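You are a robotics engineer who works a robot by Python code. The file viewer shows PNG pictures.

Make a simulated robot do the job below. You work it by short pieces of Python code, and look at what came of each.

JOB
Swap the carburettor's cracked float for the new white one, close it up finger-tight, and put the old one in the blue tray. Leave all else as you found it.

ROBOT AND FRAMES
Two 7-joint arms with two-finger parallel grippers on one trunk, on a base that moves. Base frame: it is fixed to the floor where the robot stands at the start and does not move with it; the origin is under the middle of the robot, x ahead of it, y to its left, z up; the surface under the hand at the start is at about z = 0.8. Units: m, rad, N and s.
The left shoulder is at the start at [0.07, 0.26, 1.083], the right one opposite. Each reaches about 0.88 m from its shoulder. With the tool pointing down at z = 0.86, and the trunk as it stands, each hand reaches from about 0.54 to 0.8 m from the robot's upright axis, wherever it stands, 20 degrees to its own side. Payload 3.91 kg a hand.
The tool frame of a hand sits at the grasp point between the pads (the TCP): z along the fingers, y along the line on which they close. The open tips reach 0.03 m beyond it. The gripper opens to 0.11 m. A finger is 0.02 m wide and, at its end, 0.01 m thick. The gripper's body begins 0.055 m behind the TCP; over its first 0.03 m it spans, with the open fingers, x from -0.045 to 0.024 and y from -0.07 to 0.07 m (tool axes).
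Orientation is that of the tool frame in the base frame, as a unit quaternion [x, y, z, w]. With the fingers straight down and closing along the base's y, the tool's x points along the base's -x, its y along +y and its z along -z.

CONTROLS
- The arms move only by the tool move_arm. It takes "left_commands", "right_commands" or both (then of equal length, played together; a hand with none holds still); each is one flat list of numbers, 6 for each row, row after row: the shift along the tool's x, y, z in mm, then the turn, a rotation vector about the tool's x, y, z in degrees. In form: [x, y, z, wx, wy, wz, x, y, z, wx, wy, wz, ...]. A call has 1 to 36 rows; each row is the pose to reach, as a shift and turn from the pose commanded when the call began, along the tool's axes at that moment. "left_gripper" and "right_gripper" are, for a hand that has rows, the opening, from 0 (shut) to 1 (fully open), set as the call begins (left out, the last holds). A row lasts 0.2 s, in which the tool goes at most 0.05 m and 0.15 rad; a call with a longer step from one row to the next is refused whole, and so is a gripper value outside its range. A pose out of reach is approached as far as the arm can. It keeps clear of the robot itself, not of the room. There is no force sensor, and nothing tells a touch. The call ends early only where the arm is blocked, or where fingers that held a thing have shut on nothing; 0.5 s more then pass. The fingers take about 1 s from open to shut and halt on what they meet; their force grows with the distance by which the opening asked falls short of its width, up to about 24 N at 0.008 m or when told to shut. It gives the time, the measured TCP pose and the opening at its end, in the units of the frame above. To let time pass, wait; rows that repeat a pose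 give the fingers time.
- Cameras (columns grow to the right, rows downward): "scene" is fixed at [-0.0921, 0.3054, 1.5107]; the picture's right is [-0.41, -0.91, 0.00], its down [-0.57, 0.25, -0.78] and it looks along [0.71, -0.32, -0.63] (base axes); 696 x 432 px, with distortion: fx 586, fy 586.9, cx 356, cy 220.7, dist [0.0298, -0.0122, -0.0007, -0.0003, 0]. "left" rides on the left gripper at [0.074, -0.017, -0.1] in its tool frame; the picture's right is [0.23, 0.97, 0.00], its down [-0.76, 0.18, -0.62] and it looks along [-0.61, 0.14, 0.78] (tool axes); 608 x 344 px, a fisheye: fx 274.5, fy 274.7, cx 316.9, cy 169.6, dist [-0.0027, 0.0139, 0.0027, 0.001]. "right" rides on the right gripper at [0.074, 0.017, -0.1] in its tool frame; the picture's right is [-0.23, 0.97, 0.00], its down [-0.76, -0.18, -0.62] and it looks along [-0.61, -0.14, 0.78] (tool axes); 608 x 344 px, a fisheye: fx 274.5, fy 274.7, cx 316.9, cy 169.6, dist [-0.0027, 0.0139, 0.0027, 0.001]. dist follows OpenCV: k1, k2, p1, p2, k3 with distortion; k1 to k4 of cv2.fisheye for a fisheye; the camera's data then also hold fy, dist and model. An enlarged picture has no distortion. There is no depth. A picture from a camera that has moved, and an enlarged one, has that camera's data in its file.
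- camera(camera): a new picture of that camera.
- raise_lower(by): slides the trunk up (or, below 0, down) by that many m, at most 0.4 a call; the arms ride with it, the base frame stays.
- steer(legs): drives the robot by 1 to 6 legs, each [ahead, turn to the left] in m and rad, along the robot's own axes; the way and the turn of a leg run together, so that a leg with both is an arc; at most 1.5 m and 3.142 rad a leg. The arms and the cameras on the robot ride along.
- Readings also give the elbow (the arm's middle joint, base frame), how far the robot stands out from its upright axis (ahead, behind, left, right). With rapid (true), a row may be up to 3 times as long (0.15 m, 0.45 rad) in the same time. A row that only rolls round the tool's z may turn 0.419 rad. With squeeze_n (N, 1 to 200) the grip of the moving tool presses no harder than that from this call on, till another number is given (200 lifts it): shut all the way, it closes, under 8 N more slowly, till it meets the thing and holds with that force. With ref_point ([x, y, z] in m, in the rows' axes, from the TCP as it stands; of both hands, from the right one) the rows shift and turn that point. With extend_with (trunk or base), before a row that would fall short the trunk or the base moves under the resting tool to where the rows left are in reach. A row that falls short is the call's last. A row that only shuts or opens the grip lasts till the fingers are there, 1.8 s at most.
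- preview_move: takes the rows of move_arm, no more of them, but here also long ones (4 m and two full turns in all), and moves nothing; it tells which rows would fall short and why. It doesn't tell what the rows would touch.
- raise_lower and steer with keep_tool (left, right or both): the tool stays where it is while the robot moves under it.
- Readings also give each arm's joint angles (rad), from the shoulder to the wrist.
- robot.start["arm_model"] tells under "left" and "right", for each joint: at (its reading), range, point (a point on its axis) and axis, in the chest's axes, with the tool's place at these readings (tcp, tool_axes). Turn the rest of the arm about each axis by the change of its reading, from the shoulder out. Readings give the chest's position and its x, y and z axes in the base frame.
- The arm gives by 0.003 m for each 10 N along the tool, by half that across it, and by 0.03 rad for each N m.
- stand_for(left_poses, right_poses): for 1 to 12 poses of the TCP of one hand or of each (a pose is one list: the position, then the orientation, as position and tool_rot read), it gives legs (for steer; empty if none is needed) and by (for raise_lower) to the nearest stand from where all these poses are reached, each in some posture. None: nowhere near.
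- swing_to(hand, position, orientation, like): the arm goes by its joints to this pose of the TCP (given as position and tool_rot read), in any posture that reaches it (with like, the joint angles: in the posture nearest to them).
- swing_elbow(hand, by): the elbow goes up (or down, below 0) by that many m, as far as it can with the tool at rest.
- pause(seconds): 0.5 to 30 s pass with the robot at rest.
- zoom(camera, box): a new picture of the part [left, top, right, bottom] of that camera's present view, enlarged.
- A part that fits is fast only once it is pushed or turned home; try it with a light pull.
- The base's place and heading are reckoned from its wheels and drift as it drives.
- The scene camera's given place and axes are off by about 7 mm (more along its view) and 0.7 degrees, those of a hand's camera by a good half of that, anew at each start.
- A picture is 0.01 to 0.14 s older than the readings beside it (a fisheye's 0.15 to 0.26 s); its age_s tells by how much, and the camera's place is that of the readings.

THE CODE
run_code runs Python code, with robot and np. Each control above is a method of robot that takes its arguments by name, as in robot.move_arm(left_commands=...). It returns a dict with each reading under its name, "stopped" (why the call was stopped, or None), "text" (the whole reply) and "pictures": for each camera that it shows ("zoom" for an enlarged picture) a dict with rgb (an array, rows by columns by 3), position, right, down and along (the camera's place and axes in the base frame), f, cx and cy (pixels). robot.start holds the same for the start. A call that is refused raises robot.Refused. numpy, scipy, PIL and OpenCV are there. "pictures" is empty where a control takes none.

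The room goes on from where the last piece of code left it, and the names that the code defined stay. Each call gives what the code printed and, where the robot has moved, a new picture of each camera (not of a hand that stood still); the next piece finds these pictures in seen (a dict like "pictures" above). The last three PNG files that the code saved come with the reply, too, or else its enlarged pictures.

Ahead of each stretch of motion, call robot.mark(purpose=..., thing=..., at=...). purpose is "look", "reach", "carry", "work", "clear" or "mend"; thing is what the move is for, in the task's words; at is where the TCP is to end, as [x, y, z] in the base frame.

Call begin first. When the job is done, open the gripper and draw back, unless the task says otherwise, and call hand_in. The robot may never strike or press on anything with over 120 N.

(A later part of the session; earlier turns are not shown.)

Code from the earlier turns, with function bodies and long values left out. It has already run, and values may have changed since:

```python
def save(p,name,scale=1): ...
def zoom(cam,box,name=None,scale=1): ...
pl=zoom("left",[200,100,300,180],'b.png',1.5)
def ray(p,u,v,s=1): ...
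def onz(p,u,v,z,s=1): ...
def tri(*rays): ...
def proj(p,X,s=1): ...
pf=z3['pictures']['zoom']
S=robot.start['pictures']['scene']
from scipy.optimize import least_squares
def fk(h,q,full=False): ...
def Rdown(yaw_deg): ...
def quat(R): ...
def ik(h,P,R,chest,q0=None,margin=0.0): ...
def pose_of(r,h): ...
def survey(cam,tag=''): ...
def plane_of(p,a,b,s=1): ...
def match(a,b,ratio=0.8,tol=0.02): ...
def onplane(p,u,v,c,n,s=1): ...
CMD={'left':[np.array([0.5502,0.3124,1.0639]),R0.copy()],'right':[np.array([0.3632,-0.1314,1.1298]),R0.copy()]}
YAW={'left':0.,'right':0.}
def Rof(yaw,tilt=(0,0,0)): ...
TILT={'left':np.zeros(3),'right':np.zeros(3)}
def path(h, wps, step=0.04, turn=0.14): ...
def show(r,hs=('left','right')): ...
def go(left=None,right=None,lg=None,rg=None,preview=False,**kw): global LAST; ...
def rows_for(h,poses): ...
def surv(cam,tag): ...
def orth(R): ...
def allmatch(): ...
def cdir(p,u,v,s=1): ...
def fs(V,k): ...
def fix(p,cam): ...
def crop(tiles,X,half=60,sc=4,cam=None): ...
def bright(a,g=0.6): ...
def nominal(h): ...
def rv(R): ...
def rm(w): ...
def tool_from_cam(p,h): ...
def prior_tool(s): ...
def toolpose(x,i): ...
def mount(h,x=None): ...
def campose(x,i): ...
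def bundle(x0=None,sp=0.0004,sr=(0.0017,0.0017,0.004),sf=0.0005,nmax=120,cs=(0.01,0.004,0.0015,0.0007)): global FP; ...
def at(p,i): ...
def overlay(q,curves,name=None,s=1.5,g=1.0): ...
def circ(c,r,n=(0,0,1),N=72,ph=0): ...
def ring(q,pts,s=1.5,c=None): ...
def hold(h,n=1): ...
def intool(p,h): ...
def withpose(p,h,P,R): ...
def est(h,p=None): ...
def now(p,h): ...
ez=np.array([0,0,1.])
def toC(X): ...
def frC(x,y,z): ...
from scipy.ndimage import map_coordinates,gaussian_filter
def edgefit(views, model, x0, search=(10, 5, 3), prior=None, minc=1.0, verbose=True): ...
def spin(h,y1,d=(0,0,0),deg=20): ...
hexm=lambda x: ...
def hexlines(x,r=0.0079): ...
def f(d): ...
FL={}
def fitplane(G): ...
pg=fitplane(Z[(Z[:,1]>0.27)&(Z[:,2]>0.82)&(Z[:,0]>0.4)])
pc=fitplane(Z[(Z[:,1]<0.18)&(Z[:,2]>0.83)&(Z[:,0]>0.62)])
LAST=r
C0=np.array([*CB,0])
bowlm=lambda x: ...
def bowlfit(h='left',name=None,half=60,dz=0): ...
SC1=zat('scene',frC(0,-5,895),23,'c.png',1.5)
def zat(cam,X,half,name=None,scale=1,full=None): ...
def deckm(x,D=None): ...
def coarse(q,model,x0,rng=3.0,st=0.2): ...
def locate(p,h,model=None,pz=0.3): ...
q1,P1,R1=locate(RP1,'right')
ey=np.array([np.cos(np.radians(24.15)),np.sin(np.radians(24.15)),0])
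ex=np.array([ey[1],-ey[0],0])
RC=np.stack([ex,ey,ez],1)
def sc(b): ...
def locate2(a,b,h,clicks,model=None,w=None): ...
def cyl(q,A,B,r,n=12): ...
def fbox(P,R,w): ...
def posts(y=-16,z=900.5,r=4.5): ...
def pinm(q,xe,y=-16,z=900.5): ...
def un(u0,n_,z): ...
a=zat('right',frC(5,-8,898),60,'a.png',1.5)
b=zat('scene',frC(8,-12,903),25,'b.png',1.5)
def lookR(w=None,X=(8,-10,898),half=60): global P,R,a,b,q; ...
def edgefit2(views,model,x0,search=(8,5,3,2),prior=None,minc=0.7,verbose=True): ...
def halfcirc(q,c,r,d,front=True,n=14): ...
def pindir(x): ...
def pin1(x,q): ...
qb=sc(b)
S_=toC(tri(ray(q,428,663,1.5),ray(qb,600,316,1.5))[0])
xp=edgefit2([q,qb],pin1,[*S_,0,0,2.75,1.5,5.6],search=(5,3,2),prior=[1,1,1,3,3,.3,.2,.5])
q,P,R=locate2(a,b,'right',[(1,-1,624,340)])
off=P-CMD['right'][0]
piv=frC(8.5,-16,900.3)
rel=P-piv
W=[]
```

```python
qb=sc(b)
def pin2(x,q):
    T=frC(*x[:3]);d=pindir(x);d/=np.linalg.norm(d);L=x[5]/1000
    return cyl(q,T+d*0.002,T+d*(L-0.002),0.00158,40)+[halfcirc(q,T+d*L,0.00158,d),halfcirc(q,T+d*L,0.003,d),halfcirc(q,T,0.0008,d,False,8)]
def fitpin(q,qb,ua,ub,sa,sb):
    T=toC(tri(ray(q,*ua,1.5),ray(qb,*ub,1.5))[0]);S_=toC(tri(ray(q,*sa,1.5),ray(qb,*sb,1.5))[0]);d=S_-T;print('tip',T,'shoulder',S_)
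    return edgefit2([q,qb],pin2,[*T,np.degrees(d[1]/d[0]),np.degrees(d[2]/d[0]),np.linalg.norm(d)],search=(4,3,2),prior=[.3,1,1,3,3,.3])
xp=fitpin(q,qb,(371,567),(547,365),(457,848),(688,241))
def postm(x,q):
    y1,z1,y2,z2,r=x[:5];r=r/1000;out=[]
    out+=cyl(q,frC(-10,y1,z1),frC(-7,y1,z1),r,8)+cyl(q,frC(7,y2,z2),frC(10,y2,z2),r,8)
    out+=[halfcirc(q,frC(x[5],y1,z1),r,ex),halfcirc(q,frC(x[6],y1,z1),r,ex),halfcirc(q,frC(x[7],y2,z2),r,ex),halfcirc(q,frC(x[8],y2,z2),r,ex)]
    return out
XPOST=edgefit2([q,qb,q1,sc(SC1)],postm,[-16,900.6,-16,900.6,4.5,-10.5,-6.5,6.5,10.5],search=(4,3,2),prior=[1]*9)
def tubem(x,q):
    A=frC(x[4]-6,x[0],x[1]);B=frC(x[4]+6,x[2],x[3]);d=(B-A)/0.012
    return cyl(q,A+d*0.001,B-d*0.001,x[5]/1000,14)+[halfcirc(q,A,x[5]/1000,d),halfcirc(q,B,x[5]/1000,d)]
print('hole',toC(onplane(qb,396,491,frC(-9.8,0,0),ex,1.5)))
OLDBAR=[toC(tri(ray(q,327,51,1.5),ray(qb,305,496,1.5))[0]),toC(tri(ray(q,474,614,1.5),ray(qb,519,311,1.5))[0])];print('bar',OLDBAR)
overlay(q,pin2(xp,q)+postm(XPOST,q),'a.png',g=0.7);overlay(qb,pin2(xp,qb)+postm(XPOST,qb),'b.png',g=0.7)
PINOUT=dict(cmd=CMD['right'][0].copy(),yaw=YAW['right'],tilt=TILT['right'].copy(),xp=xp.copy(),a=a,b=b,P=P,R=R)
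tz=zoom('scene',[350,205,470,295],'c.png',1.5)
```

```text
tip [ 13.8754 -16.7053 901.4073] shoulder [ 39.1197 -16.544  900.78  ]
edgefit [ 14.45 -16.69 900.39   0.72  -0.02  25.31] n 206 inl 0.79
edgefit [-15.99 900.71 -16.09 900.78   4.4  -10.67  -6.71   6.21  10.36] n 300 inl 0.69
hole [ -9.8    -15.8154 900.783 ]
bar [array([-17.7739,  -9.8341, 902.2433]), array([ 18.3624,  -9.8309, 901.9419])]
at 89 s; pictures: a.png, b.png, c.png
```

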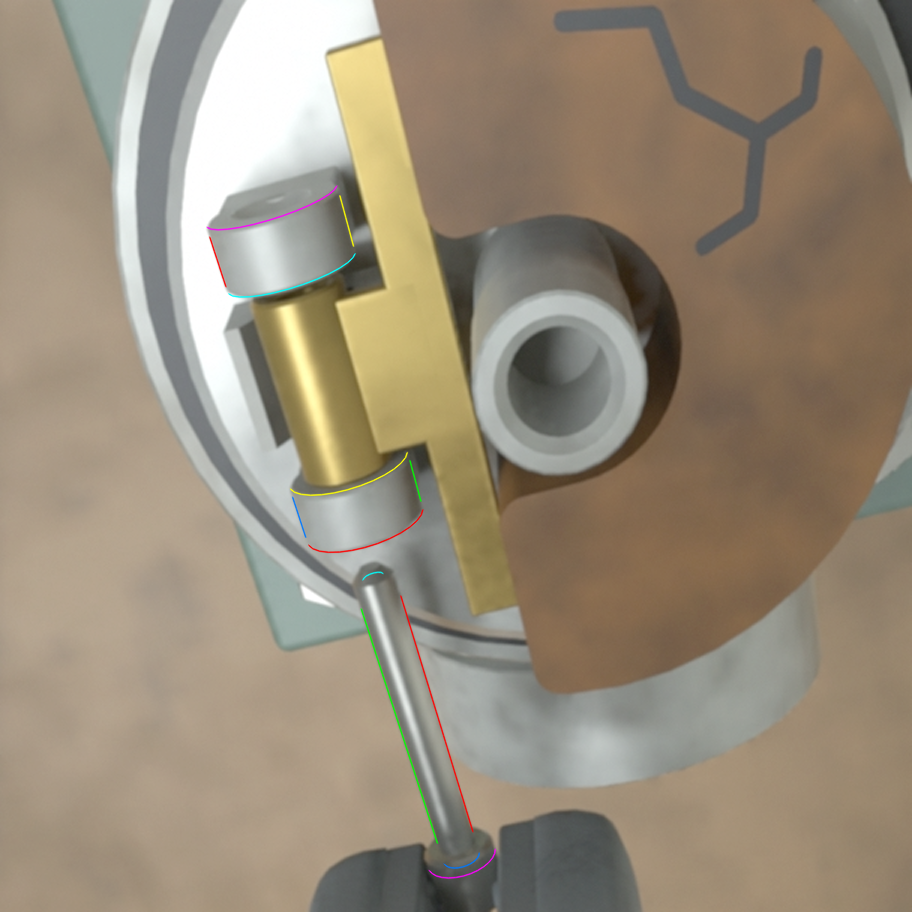

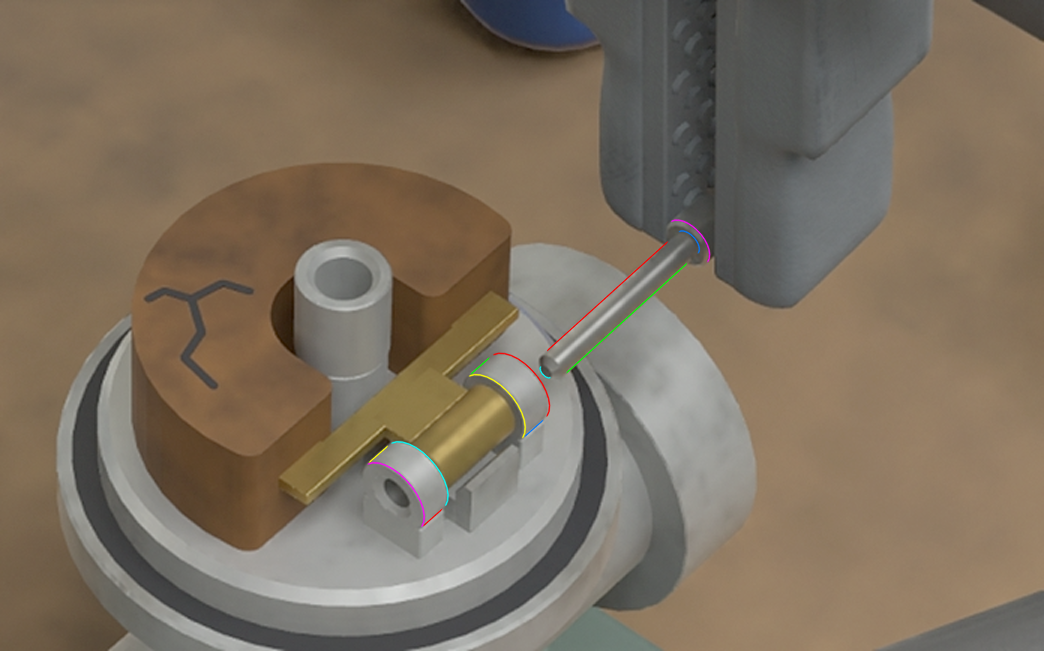

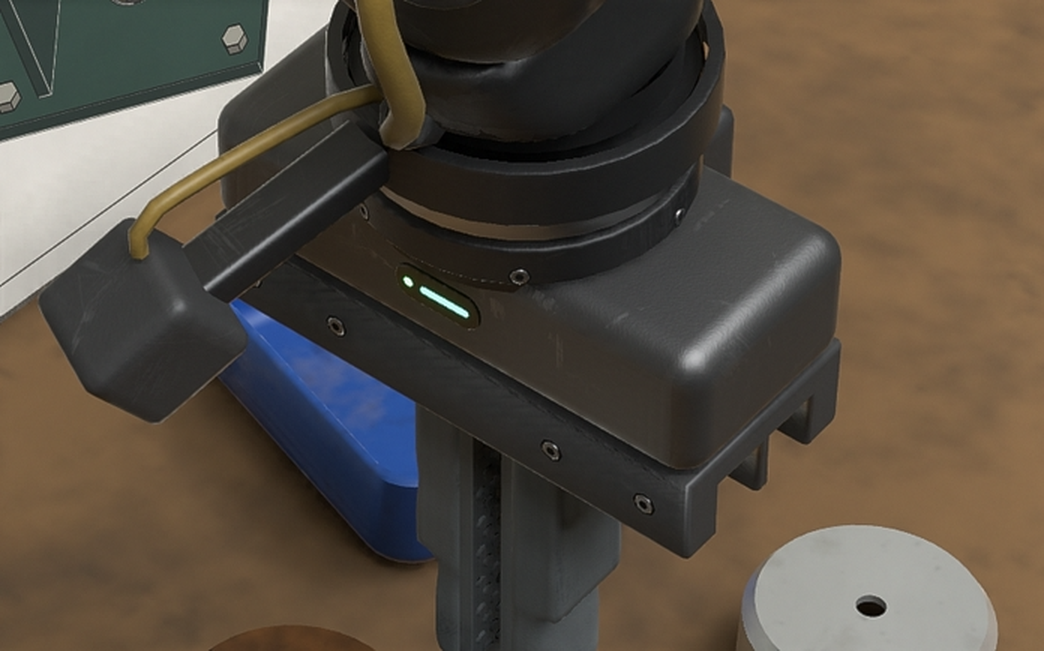

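```python
def smooth(states,n=None,ease=True):
    # resample a list of states (start included) with ease-in/out
    A=np.array([np.r_[P,y,t] for P,y,t in states])
    seg=np.maximum(np.linalg.norm(np.diff(A[:,:3],axis=0),axis=1)/0.048,np.radians(np.linalg.norm(np.diff(A[:,3:],axis=0),axis=1))/0.14)+1e-9
    s=np.r_[0,np.cumsum(seg)]
    n=n or int(np.ceil(s[-1]*1.12+2))
    w=np.ones(n)
    if ease and n>=4: w[0]=w[-1]=0.35;w[1]=w[-2]=0.75
    u=np.cumsum(w)/w.sum()*s[-1]
    from scipy.interpolate import PchipInterpolator
    B=PchipInterpolator(s,A)(u);B[-1]=A[-1]
    return [(x[:3],x[3],x[4:]) for x in B]
def flow(h,wps,n=None):
    st=[(CMD[h][0],YAW[h],TILT[h])]
    for w in wps: st.append((np.array(w[0],float),w[1] if len(w)>1 and w[1] is not None else st[-1][1],np.array(w[2],float) if len(w)>2 and w[2] is not None else st[-1][2]))
    return smooth(st,n)
Rr=flow('right',[(frC(90,-16,930),),([0.435,-0.15,0.935],),([0.435,-0.25,0.92],)],10)
Ll=flow('left',[([0.42,0.13,0.985],-145),(frC(0,1,958),-156.2)],12)
r=go(left=Ll,right=Rr,preview=True)
robot.mark(purpose='reach',thing='cracked float',at=frC(0,1,927).tolist())
go(left=Ll,right=Rr)
def lookL(X=(0,0,900),half=60,zs=905):
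    global a,b,q,P,R
    a=zat('left',frC(*X),half);q,P,R=locate(a,'left')
    b=zat('scene',frC(0,-5,zs),28)
    overlay(q,[],'a.png',g=0.7);overlay(sc(b),[],'b.png',g=0.7)
lookL()
```

```text
12 rows: every row is in reach
t 91.7 stopped None chest [0.0304, 0.0015, 1.0828]
left [0.4134 0.0494 0.958 ] err mm [-0.9 -1.   0. ] rot err deg [-0.32  0.4   0.21] w 0.0601 q [2.22, 0.138, -1.841, 2.14, -1.061, 0.45, 0.88]
right [ 0.4361 -0.252   0.9201] err mm [ 1.1 -2.   0.1] rot err deg [ 0.04 -0.12  0.12] w 0.0054 q [2.196, 0.614, -2.03, 2.347, -1.234, 0.281, -1.901]
edgefit [-0.353 -0.372 -0.827] n 506 inl 0.63
left true TCP (carb) [  0.37   0.82 959.25] minus cmd [ 0.37 -0.18  1.25]
at 92 s; pictures: scene, right, left, a.png, b.png
```

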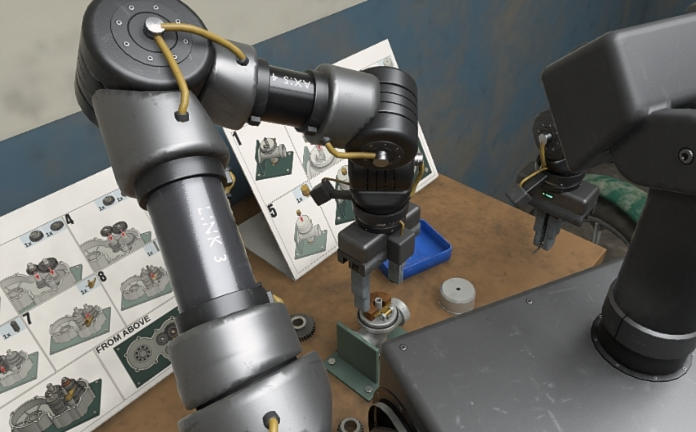

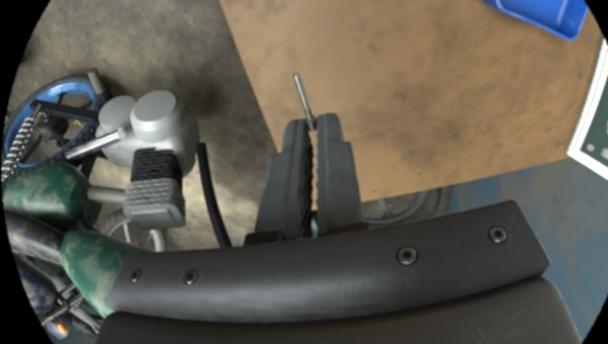

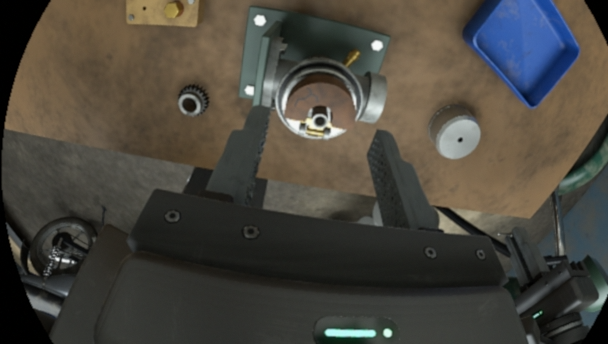

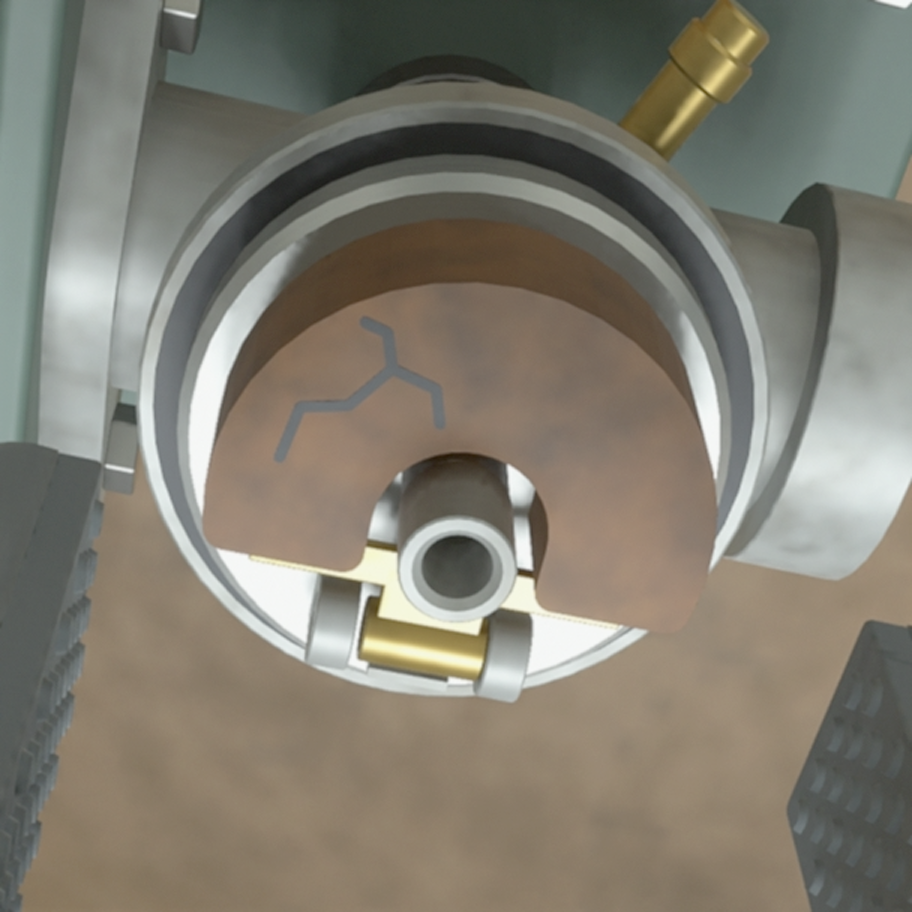

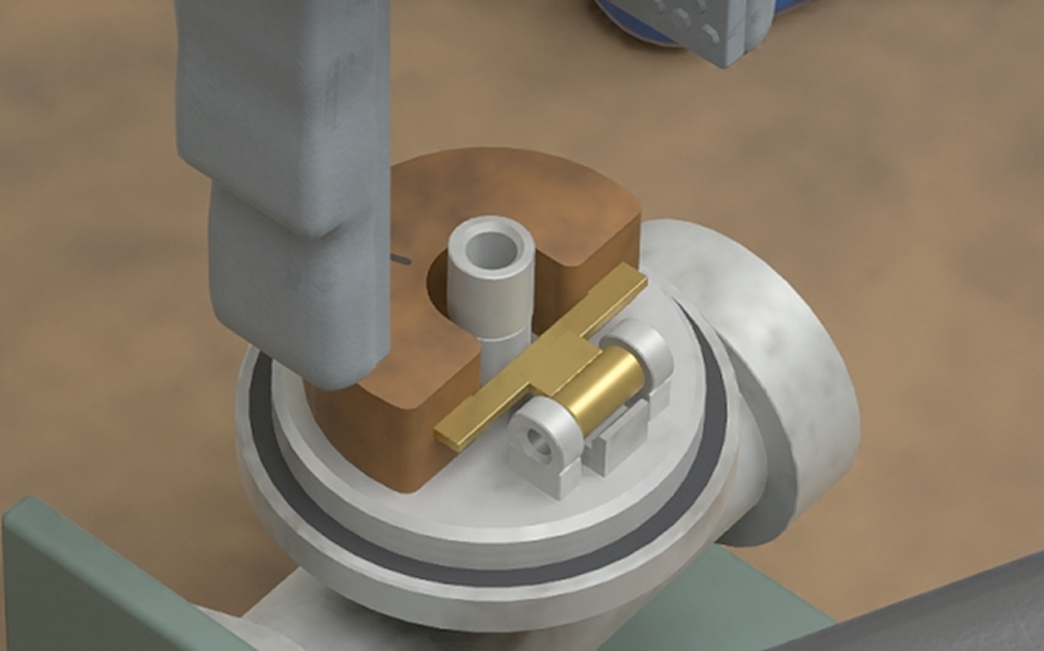

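```python
q,P,R=locate2(a,b,'left',[(-1,1,725,69),(-1,-1,388,353)])
# float outline model (float frame: origin at the centre of its arc, on the top face; +y away from the hinge)
def floatpts(top=True):
    t=np.radians(np.linspace(-8,188,90));o=np.c_[23*np.cos(t),23*np.sin(t),0*t]
    t=np.radians(np.linspace(0,180,30));i=np.c_[8*np.cos(t),8*np.sin(t),0*t]
    return [o,i,np.linspace([10.5,-6,0],[19.5,-6,0],16),np.linspace([-10.5,-6,0],[-19.5,-6,0],16),np.linspace([6,-10,-6.5],[17.5,-10,-6.5],16),np.linspace([-6,-10,-6.5],[-17.5,-10,-6.5],16)]
def floatm(x,q,O=None,Rb=None):
    O=C0 if O is None else O;Rb=RC if Rb is None else Rb
    Rf=Rb@rm(np.radians(x[3:6]));c=O+Rb@x[:3]/1000
    T=lambda p:c+np.array(p)@Rf.T/1000
    return [T(p) for p in floatpts()]+cyl(q,T([-5,-16,-8]),T([5,-16,-8]),0.0032,12)
xf=edgefit2([q,sc(b),sc(PINOUT['b'])],floatm,[0.3,0,908.7,0,0,0],search=(5,3,2),prior=[1]*6);OLDF=xf
overlay(q,floatm(xf,q),'c.png',g=0.7)
off=P-CMD['left'][0]
robot.mark(purpose='reach',thing='cracked float',at=frC(0,1,927).tolist())
go(left=path('left',[(frC(xf[0],1,936)-off,None,None,0.012),(frC(xf[0],1,926.7)-off,None,None,0.005)]))
lookL()
```

```text
edgefit [-0.353 -0.372 -0.829] n 506 inl 0.63
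left true TCP (carb) [  0.37   0.82 959.26] minus cmd [ 0.37 -0.18  1.26]
   with scene: [  0.53   0.2  957.94] minus cmd [ 0.53 -0.8  -0.06] res px [-5.6  2.1  0.  -1.1 -4. ]
edgefit [  0.16  -0.09 908.83   0.35   0.12   0.37] n 517 inl 0.78
t 92.8 stopped None chest [0.0307, 0.0016, 1.0828]
left [0.4169 0.0507 0.9264] err mm [ 2.  -0.4 -0.4] rot err deg [-0.32  0.4   0.21] w 0.0601 q [2.154, 0.12, -1.874, 2.152, -1.056, 0.367, 0.887]
edgefit [ 0.824  0.957 -1.933] n 414 inl 0.56
left true TCP (carb) [  0.94   1.54 928.57] minus cmd [ 1.32 -0.26  1.81]
at 93 s; pictures: scene, left, c.png, a.png, b.png
```

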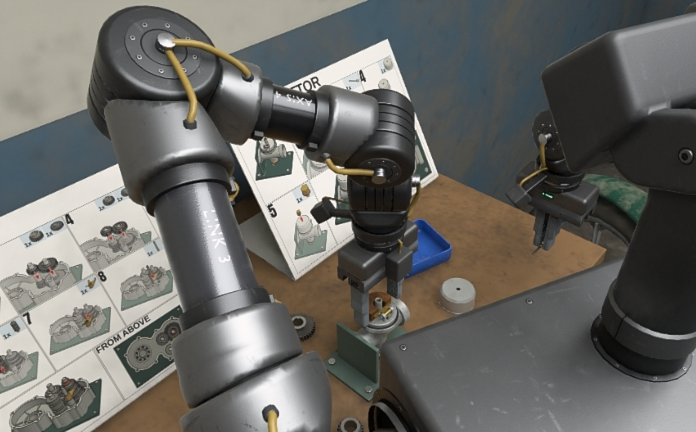

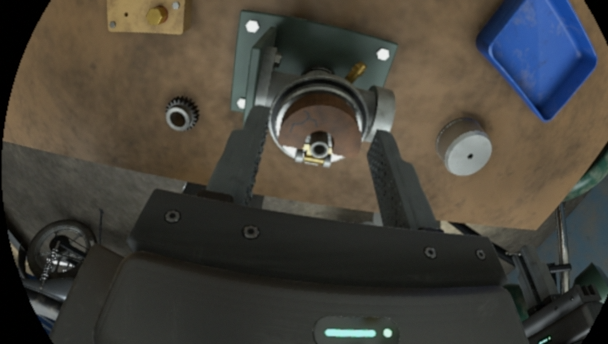

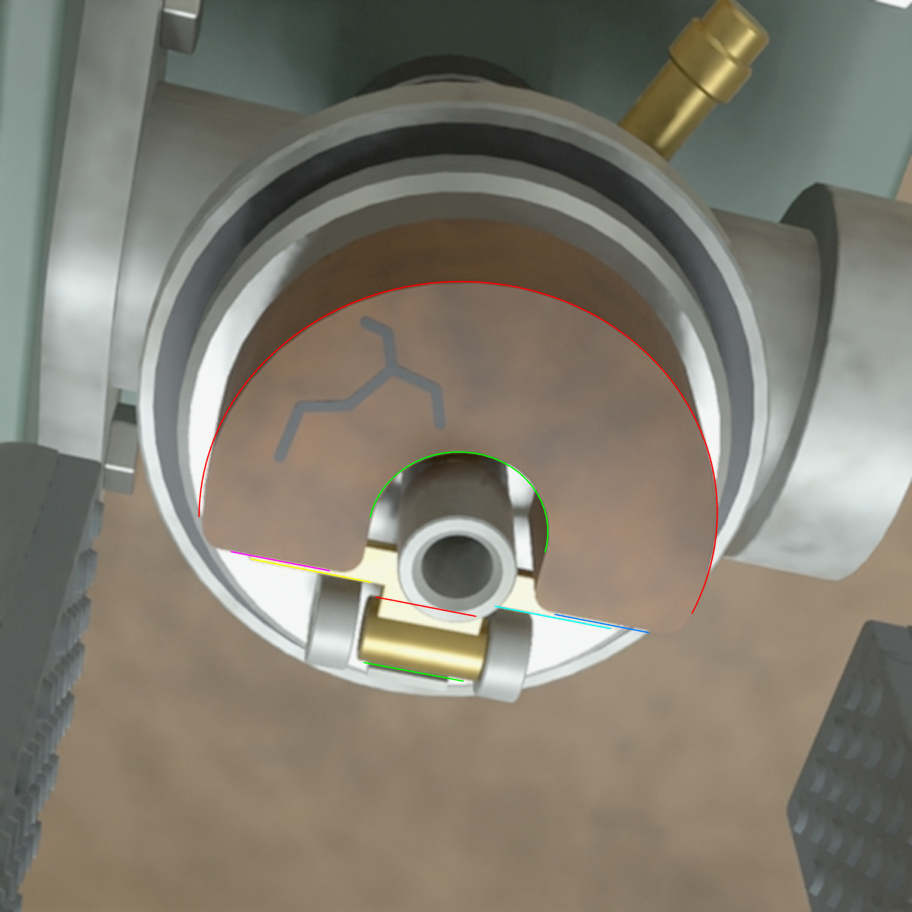

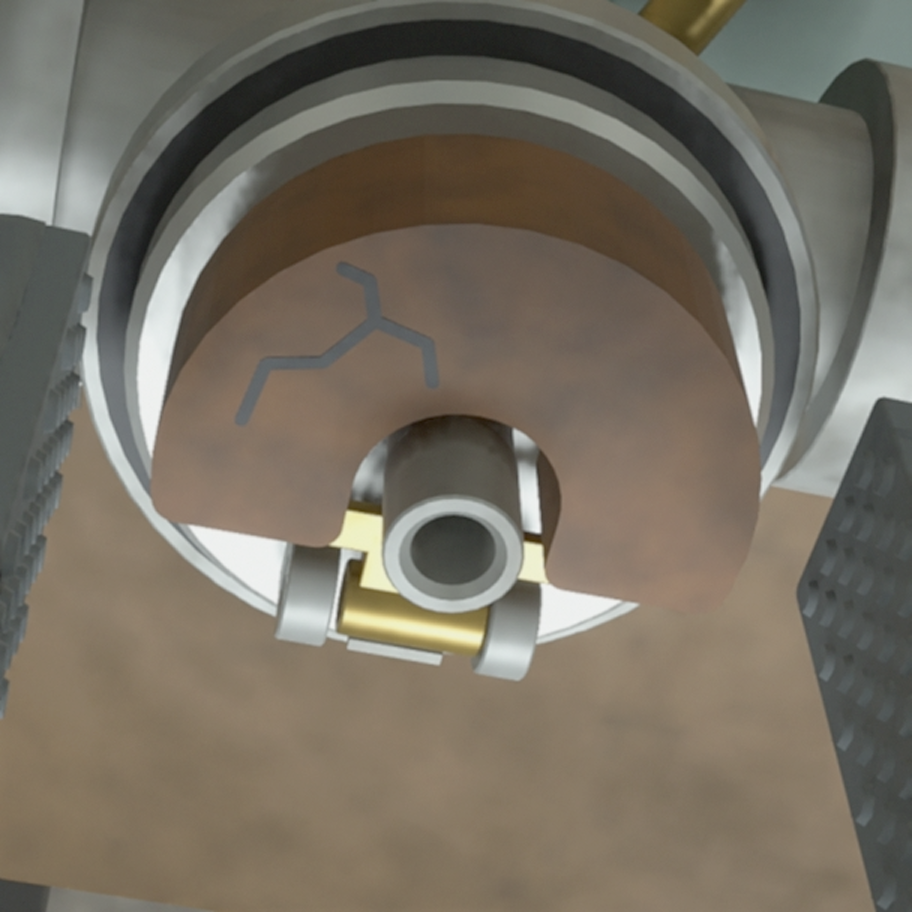

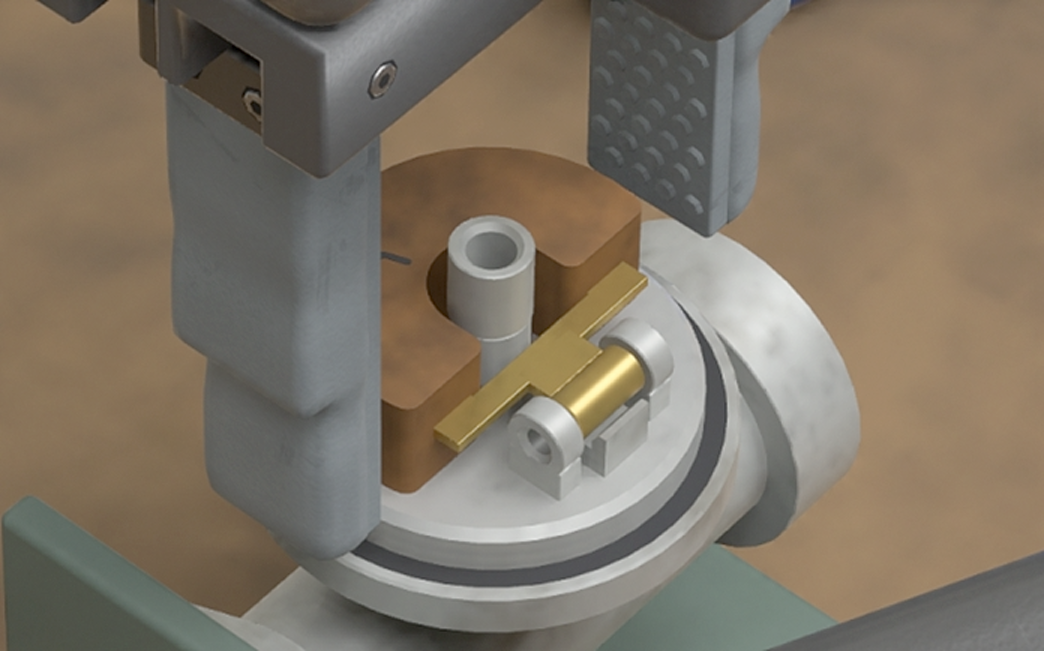

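```python
q,P,R=locate2(a,b,'left',[(-1,1,709,237),(1,1,588,164),(-1,-1,380,522)])
Pc=CMD['left'][0]-ex*(toC(P)[0]-OLDF[0])/1000
robot.mark(purpose='reach',thing='cracked float',at=Pc.tolist())
go(left=path('left',[(Pc,)])*5,lg=0.0,squeeze_n=9)
a=zat('left',frC(0,0,900),60);q,P,R=locate(a,'left')
print(LAST['left_gripper_width'])
if 0.042<LAST['left_gripper_width']<0.0465:
    robot.mark(purpose='carry',thing='cracked float to the blue tray',at=[0.585,-0.09,0.836])
    go(left=path('left',[(Pc+ez*0.007-ey*0.0002,None,None,0.0025),(Pc+ez*0.014-ey*0.0008,None,None,0.004),(Pc+ez*0.036-ey*0.001,None,None,0.006)]))
    lookL((0,0,920),75,920)
    T_=[onz(at(S,0),*u,0.823) for u in [(365,240),(392,274),(453,249),(421,219)]];print(np.array(T_),np.mean(T_,0))
    for yw in (-156,-175):
        go(left=flow('left',[([0.50,-0.02,0.96],),([0.575,-0.08,0.91],yw),([0.585,-0.088,0.837],)]),preview=True)
```

```text
edgefit [ 0.822  0.956 -1.938] n 415 inl 0.55
left true TCP (carb) [  0.94   1.54 928.58] minus cmd [ 1.32 -0.26  1.81]
   with scene: [  1.04   1.15 927.9 ] minus cmd [ 1.42 -0.65  1.14] res px [-2.   0.8 -0.   0.4  3.1 -2.7 -2. ]
t 95.6 stopped None chest [0.0308, 0.0002, 1.0833]
left [0.4152 0.0518 0.9268] err mm [ 0.7 -0.1  0. ] rot err deg [-0.22 -0.05  0.1 ] w 0.0449 q [2.164, 0.117, -1.887, 2.159, -1.038, 0.361, 0.892]
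edgefit [ 0.203  0.495 -0.414] n 415 inl 0.63
left true TCP (carb) [  0.28   1.15 927.44] minus cmd [ 1.54 -0.66  0.67]
0.0449
t 97.9 stopped None chest [0.0308, 0.0002, 1.0832]
left [0.4137 0.0522 0.9644] err mm [0.1 0.7 1.6] rot err deg [-0.36  0.04  0.1 ] w 0.0449 q [2.232, 0.145, -1.836, 2.145, -1.061, 0.457, 0.88]
edgefit [ 0.75   0.408 -0.693] n 393 inl 0.7
left true TCP (carb) [ -1.35  -0.02 964.5 ] minus cmd [-0.08 -0.82  1.74]
[[ 0.636  -0.0319  0.823 ]
 [ 0.5368 -0.0366  0.823 ]
 [ 0.5489 -0.1639  0.823 ]
 [ 0.6474 -0.1538  0.823 ]] [ 0.5923 -0.0966  0.823 ]
9 rows: every row is in reach
9 rows: every row is in reach
at 98 s; pictures: scene, left, a.png, b.png
```

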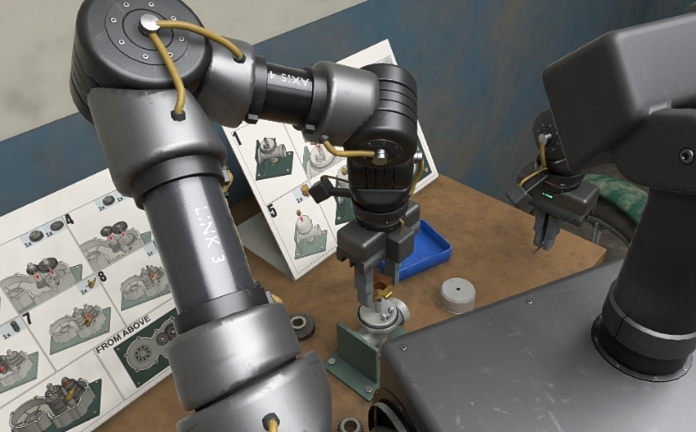

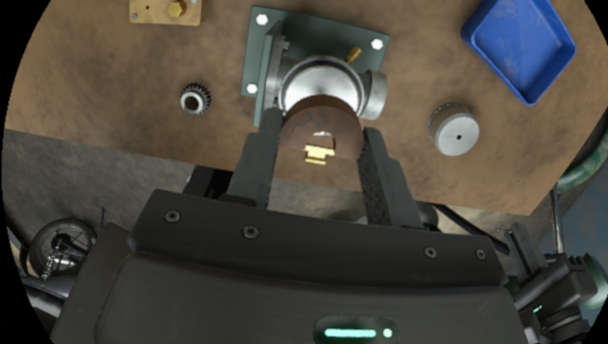

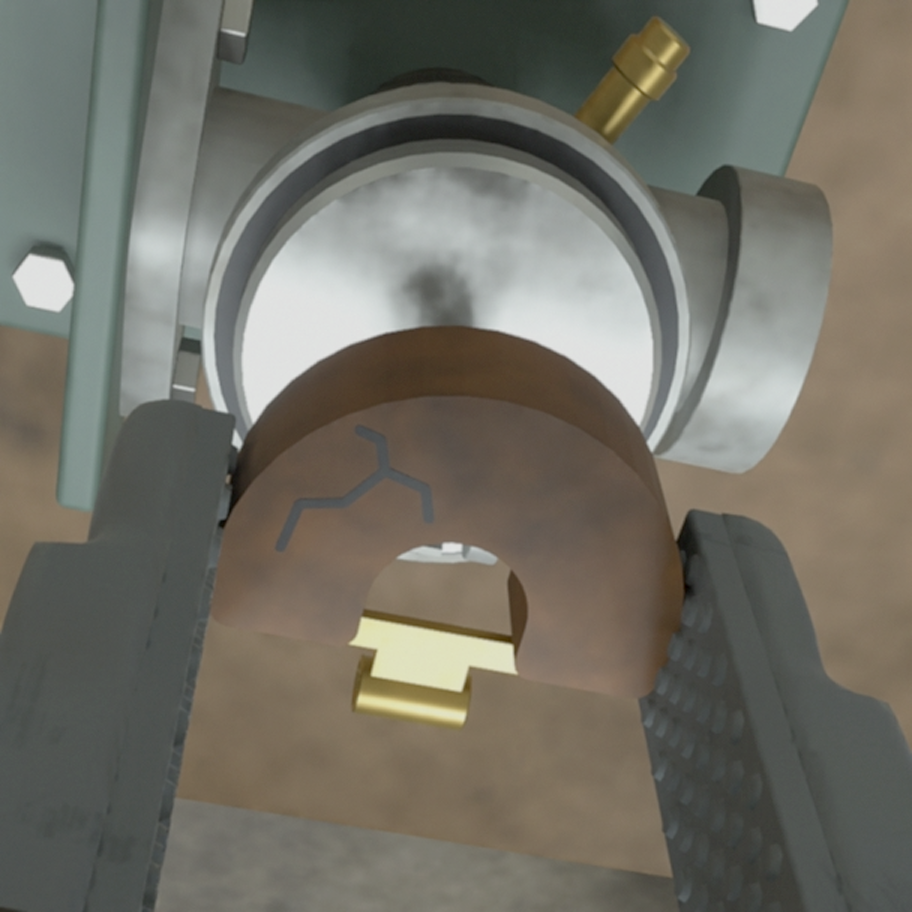

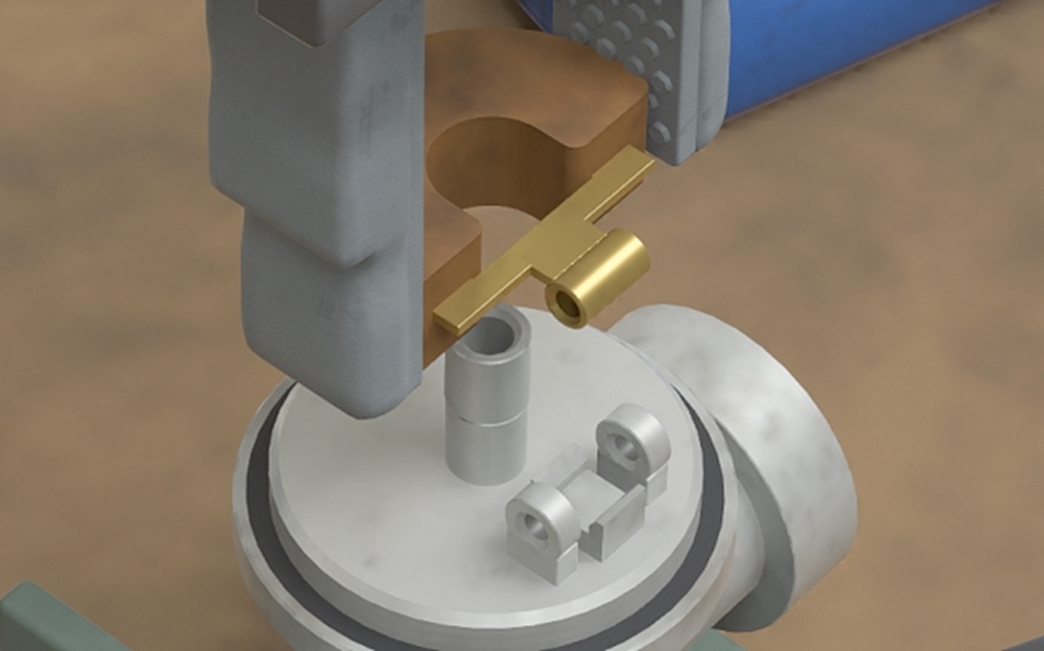

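```python
xf=edgefit2([q,sc(b)],floatm,[-1.2,-1.2,945.5,0,0,0],search=(8,5,3,2),prior=[2]*6)
print('float top centre in tool',R.T@(frC(*xf[:3])-P)*1000)
EMPTY=b;OLDIN=a
robot.mark(purpose='carry',thing='cracked float to the blue tray',at=[0.586,-0.089,0.8365])
W=flow('left',[([0.50,-0.02,0.958],),([0.578,-0.083,0.905],-165),([0.586,-0.089,0.845],)],11)
W+=[(np.array([0.586,-0.089,z]),-165,np.zeros(3)) for z in (0.841,0.838,0.836)]
go(left=W)
a=zat('left',[0.586,-0.089,0.81],110,'a.png',1.5)
b=zat('scene',[0.586,-0.089,0.82],36,'b.png',1.5)
```

```text
edgefit [ -1.08  -1.29 945.59  -0.15   0.08   0.22] n 311 inl 0.78
float top centre in tool [-1.2271  0.1985 18.9175]
t 100.9 stopped None chest [0.031, -0.0, 1.0837]
left [ 0.5875 -0.0902  0.8358] err mm [ 1.5 -1.2 -0.2] rot err deg [-0.26  0.2   0.17] w 0.0449 q [1.866, -0.372, -2.183, 1.018, -1.059, 0.604, 0.157]
at 101 s; pictures: scene, left, a.png, b.png
```

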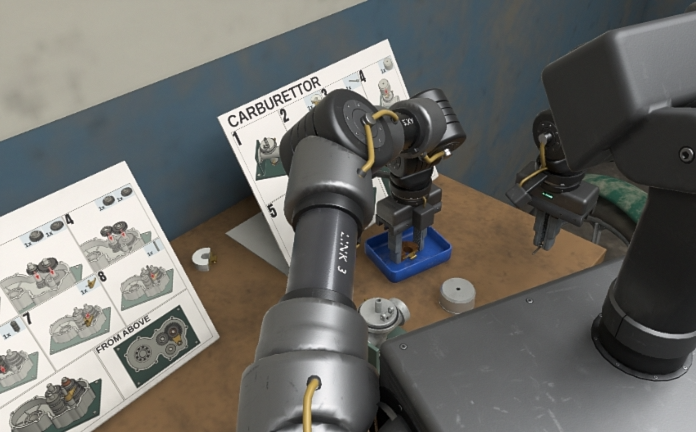

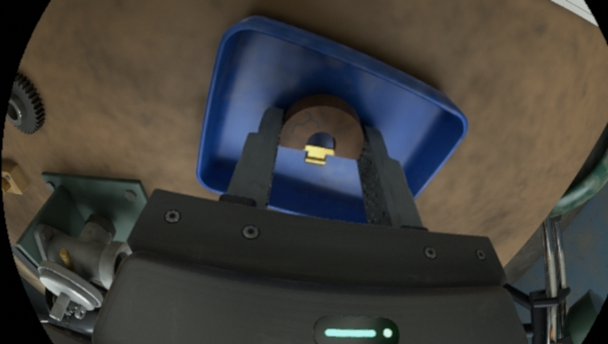

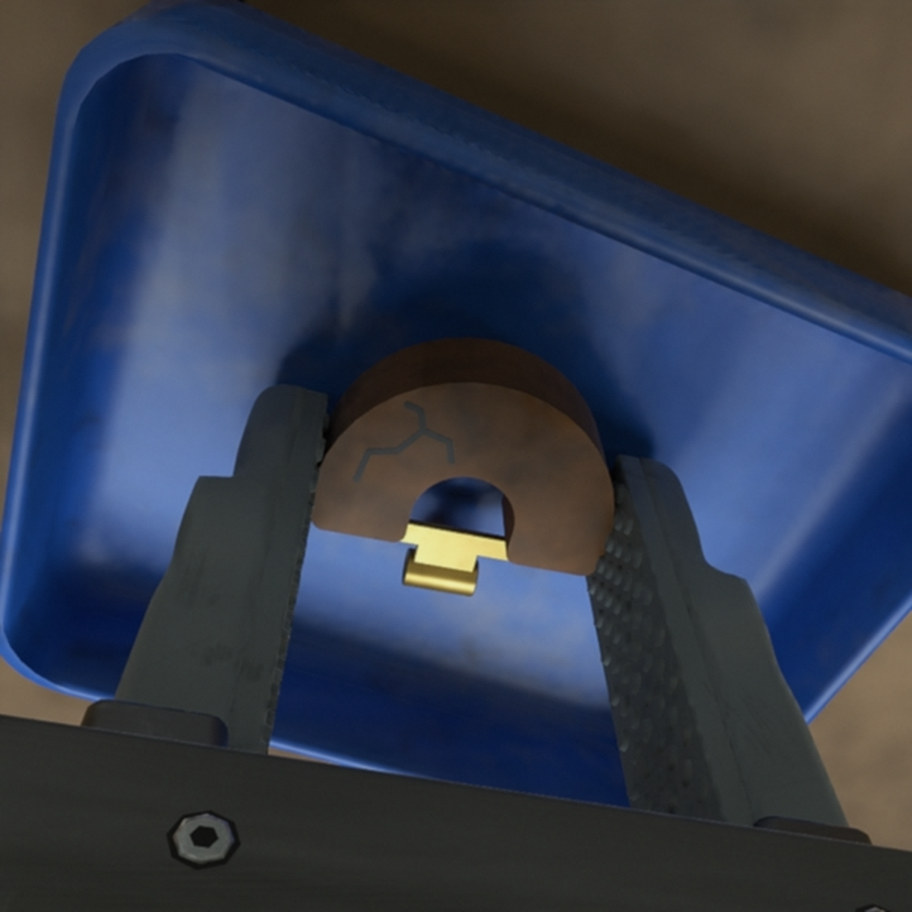

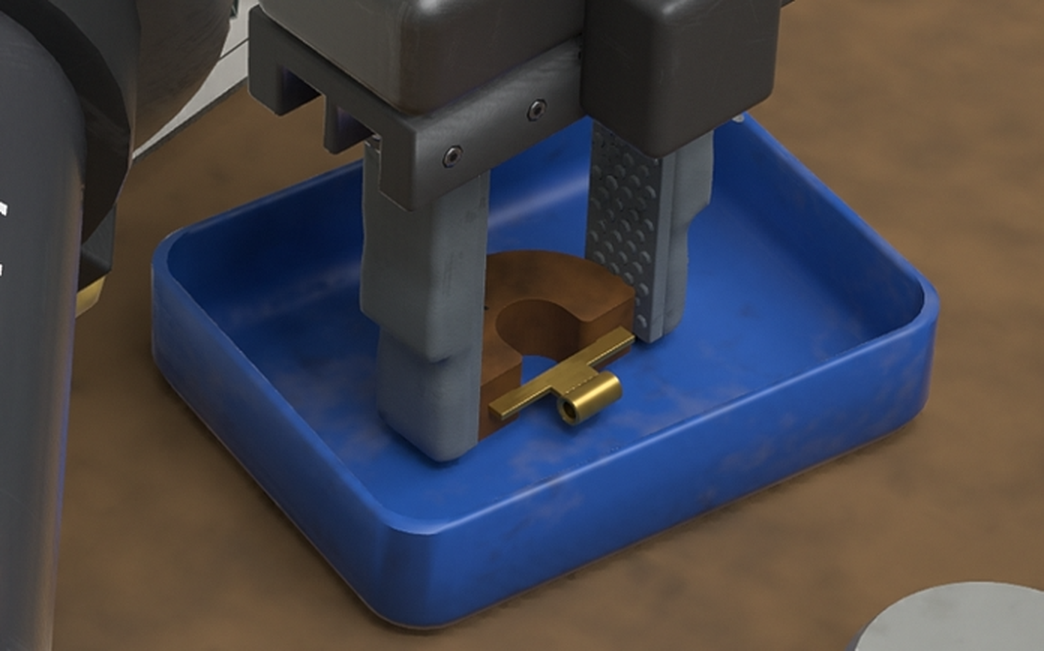

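```python
nf=zat('scene',[0.721,0.24,0.81],20);NF=[at(nf,0),at(pl,1)]
NF.append(at(FL[4],4))
def floatW(x,q): return floatm(x,q,np.zeros(3),np.eye(3))
c1=tri(ray(NF[1],505,412,1.5),ray(at(pf,0),333,262))[0];c2=tri(ray(NF[1],415,580,1.5),ray(at(pf,0),347,152))[0]
d=(c2-c1);an=np.degrees(np.arctan2(d[1],d[0]));c=(c1+c2)/2+0.006*np.array([-np.sin(np.radians(an)),np.cos(np.radians(an)),0]);print(c,an)
xn=edgefit2(NF[:2],floatW,[*(c*1000),0,0,an],search=(12,8,5,3,2),prior=[2,2,2,0.1,0.1,3])
overlay(NF[0],floatW(xn,NF[0]),'a.png');overlay(NF[1],floatW(xn,NF[1]),'b.png')
print('carb coords',toC(xn[:3]/1000))
S0=at(S,0)
SH=[]
for pl_,bot,top,sg in ((pc,(296,279),(218,116),1),(pg,(219,338),(125,161),-1)):
    B_=onplane(S0,*bot,*pl_[:2]);T_=onplane(S0,*top,*pl_[:2]);print(toC(B_).round(),toC(T_).round());SH.append((B_,T_-B_,ex*sg*0.42))
def dist_sheets(X):
    out=[]
    for o,u,v in SH:
        Y=X-o;s=np.clip(Y@u/(u@u),0,1);t=np.clip(Y@v/(v@v),0,1);out.append(np.linalg.norm(Y-np.outer(s,u)-np.outer(t,v),axis=1))
    out.append(0.457-(X-C0)@ey)
    return np.array(out)
def gridbox(a,b,n=7): return np.stack(np.meshgrid(*[np.linspace(a[i],b[i],n) for i in range(3)]),-1).reshape(-1,3)
def clearance(states,q0,chest=np.array([0.031,0,1.083])):
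    q=np.array(q0)
    for P,y,t in states:
        R=Rof(y,t);q,e=ik('left',P,R,chest,q,0.01);pts=fk('left',q,True)[2]+chest
        parts={'fing':(P+gridbox([-.01,-.046,-.055],[.01,.046,.03])@R.T,0),'body':(P+np.vstack([gridbox([-.026,-.066,-.105],[.026,.066,-.055],9),gridbox([-.047,-.02,-.12],[0,.045,-.055])])@R.T,0),'cam':(P+np.linspace([0.083,-0.019,-0.11],[0.04,-0.01,-0.13],4)@R.T,0.026),'wrist':(P+np.linspace([0,0,-0.11],[0,0,-0.15],4)@R.T,0.042),'j6':(np.linspace(pts[5],pts[4],5),0.058),'fore':(np.linspace(pts[4],pts[3],14),0.05)}
        m=[(dist_sheets(X).min(1)-r,k) for k,(X,r) in parts.items()]
        print(toC(P).round(),round(y),'ik',round(e,3),[min((int(d[i]*1000),k) for d,k in m) for i in range(3)],q.round(2))
YF=xn[5]-90-0.3;PFG=xn[:3]/1000+Rdown(YF)@np.array([0.0012,0,-0.0188]);print(YF,PFG,toC(PFG))
W=flow('left',[([0.584,-0.085,0.89],),(frC(110,100,925),-160),(frC(-20,110,930),),(frC(-57,170,915),-156),(frC(-57,270,885),-156),(frC(-55,325,870),-140),(PFG+[0,0,0.03],YF),(PFG,)],26)
clearance(W,LAST['left_joint angles']);r=go(left=W,preview=True)
```

```text
[0.7208 0.2411 0.8161] -18.777429095898892
edgefit [720.84 240.91 816.41   0.16   0.07 -18.63] n 421 inl 0.86
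carb coords [-48.4222 358.6418 816.4147]
[ 25. 205. 805.] [  26.  357. 1065.]
[-143.  201.  804.] [-141.  351. 1064.]
-108.93401845639575 [0.7212 0.242  0.8352] [-49.2986 359.4615 835.2147]
[197. 101. 849.] -165 ik 0.0 [(68, 'cam'), (292, 'fore'), (245, 'cam')] [ 1.89 -0.37 -2.17  1.04 -1.07  0.61  0.16]
[195. 101. 875.] -165 ik 0.0 [(81, 'cam'), (301, 'body'), (245, 'cam')] [ 1.94 -0.36 -2.15  1.05 -1.09  0.64  0.16]
[189. 100. 897.] -165 ik 0.0 [(92, 'cam'), (299, 'body'), (245, 'cam')] [ 1.99 -0.33 -2.12  1.09 -1.12  0.66  0.16]
[162. 100. 913.] -163 ik 0.0 [(101, 'cam'), (279, 'body'), (246, 'cam')] [ 2.03 -0.24 -2.06  1.24 -1.14  0.61  0.24]
[126. 100. 923.] -160 ik 0.0 [(106, 'cam'), (252, 'body'), (247, 'cam')] [ 2.05 -0.12 -2.    1.42 -1.15  0.55  0.33]
[ 94. 100. 926.] -160 ik 0.0 [(108, 'cam'), (226, 'fing'), (246, 'cam')] [ 2.07 -0.03 -1.98  1.56 -1.15  0.5   0.37]
[ 61. 100. 928.] -160 ik 0.0 [(109, 'cam'), (200, 'fing'), (247, 'cam')] [ 2.08  0.06 -1.97  1.69 -1.15  0.46  0.41]
[ 27. 100. 929.] -160 ik 0.0 [(110, 'cam'), (175, 'fing'), (246, 'cam')] [ 2.1   0.14 -1.96  1.81 -1.15  0.43  0.44]
[ -3. 105. 930.] -160 ik 0.0 [(112, 'cam'), (152, 'fing'), (242, 'cam')] [ 2.11  0.22 -1.97  1.9  -1.15  0.41  0.44]
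[-29. 116. 929.] -160 ik 0.0 [(113, 'cam'), (128, 'cam'), (230, 'cam')] [ 2.12  0.29 -1.99  1.94 -1.15  0.4   0.41]
[-47. 143. 923.] -157 ik 0.0 [(93, 'fing'), (94, 'cam'), (204, 'cam')] [ 2.11  0.34 -2.03  1.91 -1.16  0.39  0.35]
[-58. 173. 914.] -156 ik 0.0 [(69, 'fing'), (64, 'cam'), (175, 'cam')] [ 2.09  0.36 -2.07  1.83 -1.15  0.39  0.27]
[-61. 203. 905.] -156 ik 0.0 [(48, 'fing'), (43, 'cam'), (144, 'cam')] [ 2.07  0.36 -2.12  1.72 -1.15  0.4   0.17]
[-59. 236. 895.] -156 ik 0.0 [(30, 'body'), (26, 'body'), (112, 'cam')] [ 2.04  0.34 -2.17  1.59 -1.13  0.43  0.06]
[-57. 265. 886.] -156 ik 0.0 [(16, 'body'), (18, 'body'), (83, 'cam')] [ 2.01  0.31 -2.22  1.45 -1.12  0.47 -0.03]
[-57. 287. 880.] -154 ik 0.0 [(16, 'body'), (18, 'body'), (61, 'cam')] [ 1.98  0.28 -2.25  1.34 -1.11  0.51 -0.08]
[-56. 308. 874.] -148 ik 0.0 [(12, 'body'), (19, 'body'), (43, 'cam')] [ 1.95  0.25 -2.27  1.22 -1.12  0.54 -0.05]
[-55. 322. 870.] -141 ik 0.0 [(13, 'body'), (22, 'body'), (32, 'cam')] [ 1.92  0.23 -2.28  1.12 -1.14  0.57  0.  ]
[-54. 332. 869.] -136 ik 0.0 [(21, 'body'), (26, 'body'), (27, 'cam')] [ 1.9   0.21 -2.28  1.04 -1.15  0.59  0.05]
[-53. 340. 868.] -129 ik 0.0 [(18, 'body'), (30, 'body'), (25, 'cam')] [ 1.88  0.18 -2.29  0.97 -1.18  0.61  0.12]
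[-51. 348. 868.] -122 ik 0.0 [(17, 'j6'), (31, 'j6'), (24, 'cam')] [ 1.86  0.16 -2.29  0.89 -1.2   0.64  0.19]
[-50. 354. 868.] -116 ik 0.0 [(15, 'j6'), (32, 'j6'), (26, 'cam')] [ 1.84  0.14 -2.3   0.82 -1.22  0.66  0.25]
[-50. 358. 867.] -111 ik 0.0 [(13, 'j6'), (33, 'j6'), (27, 'cam')] [ 1.82  0.12 -2.31  0.76 -1.24  0.68  0.3 ]
[-49. 359. 866.] -109 ik 0.0 [(11, 'j6'), (34, 'j6'), (28, 'cam')] [ 1.81  0.11 -2.31  0.74 -1.24  0.69  0.32]
[-49. 359. 849.] -109 ik 0.0 [(8, 'j6'), (35, 'j6'), (28, 'cam')] [ 1.79  0.12 -2.3   0.74 -1.22  0.66  0.33]
[-49. 359. 835.] -109 ik 0.0 [(7, 'j6'), (37, 'j6'), (28, 'cam')] [ 1.76  0.12 -2.3   0.74 -1.21  0.64  0.34]
26 rows: every row is in reach
at 101 s; pictures: scene, a.png, b.png
```

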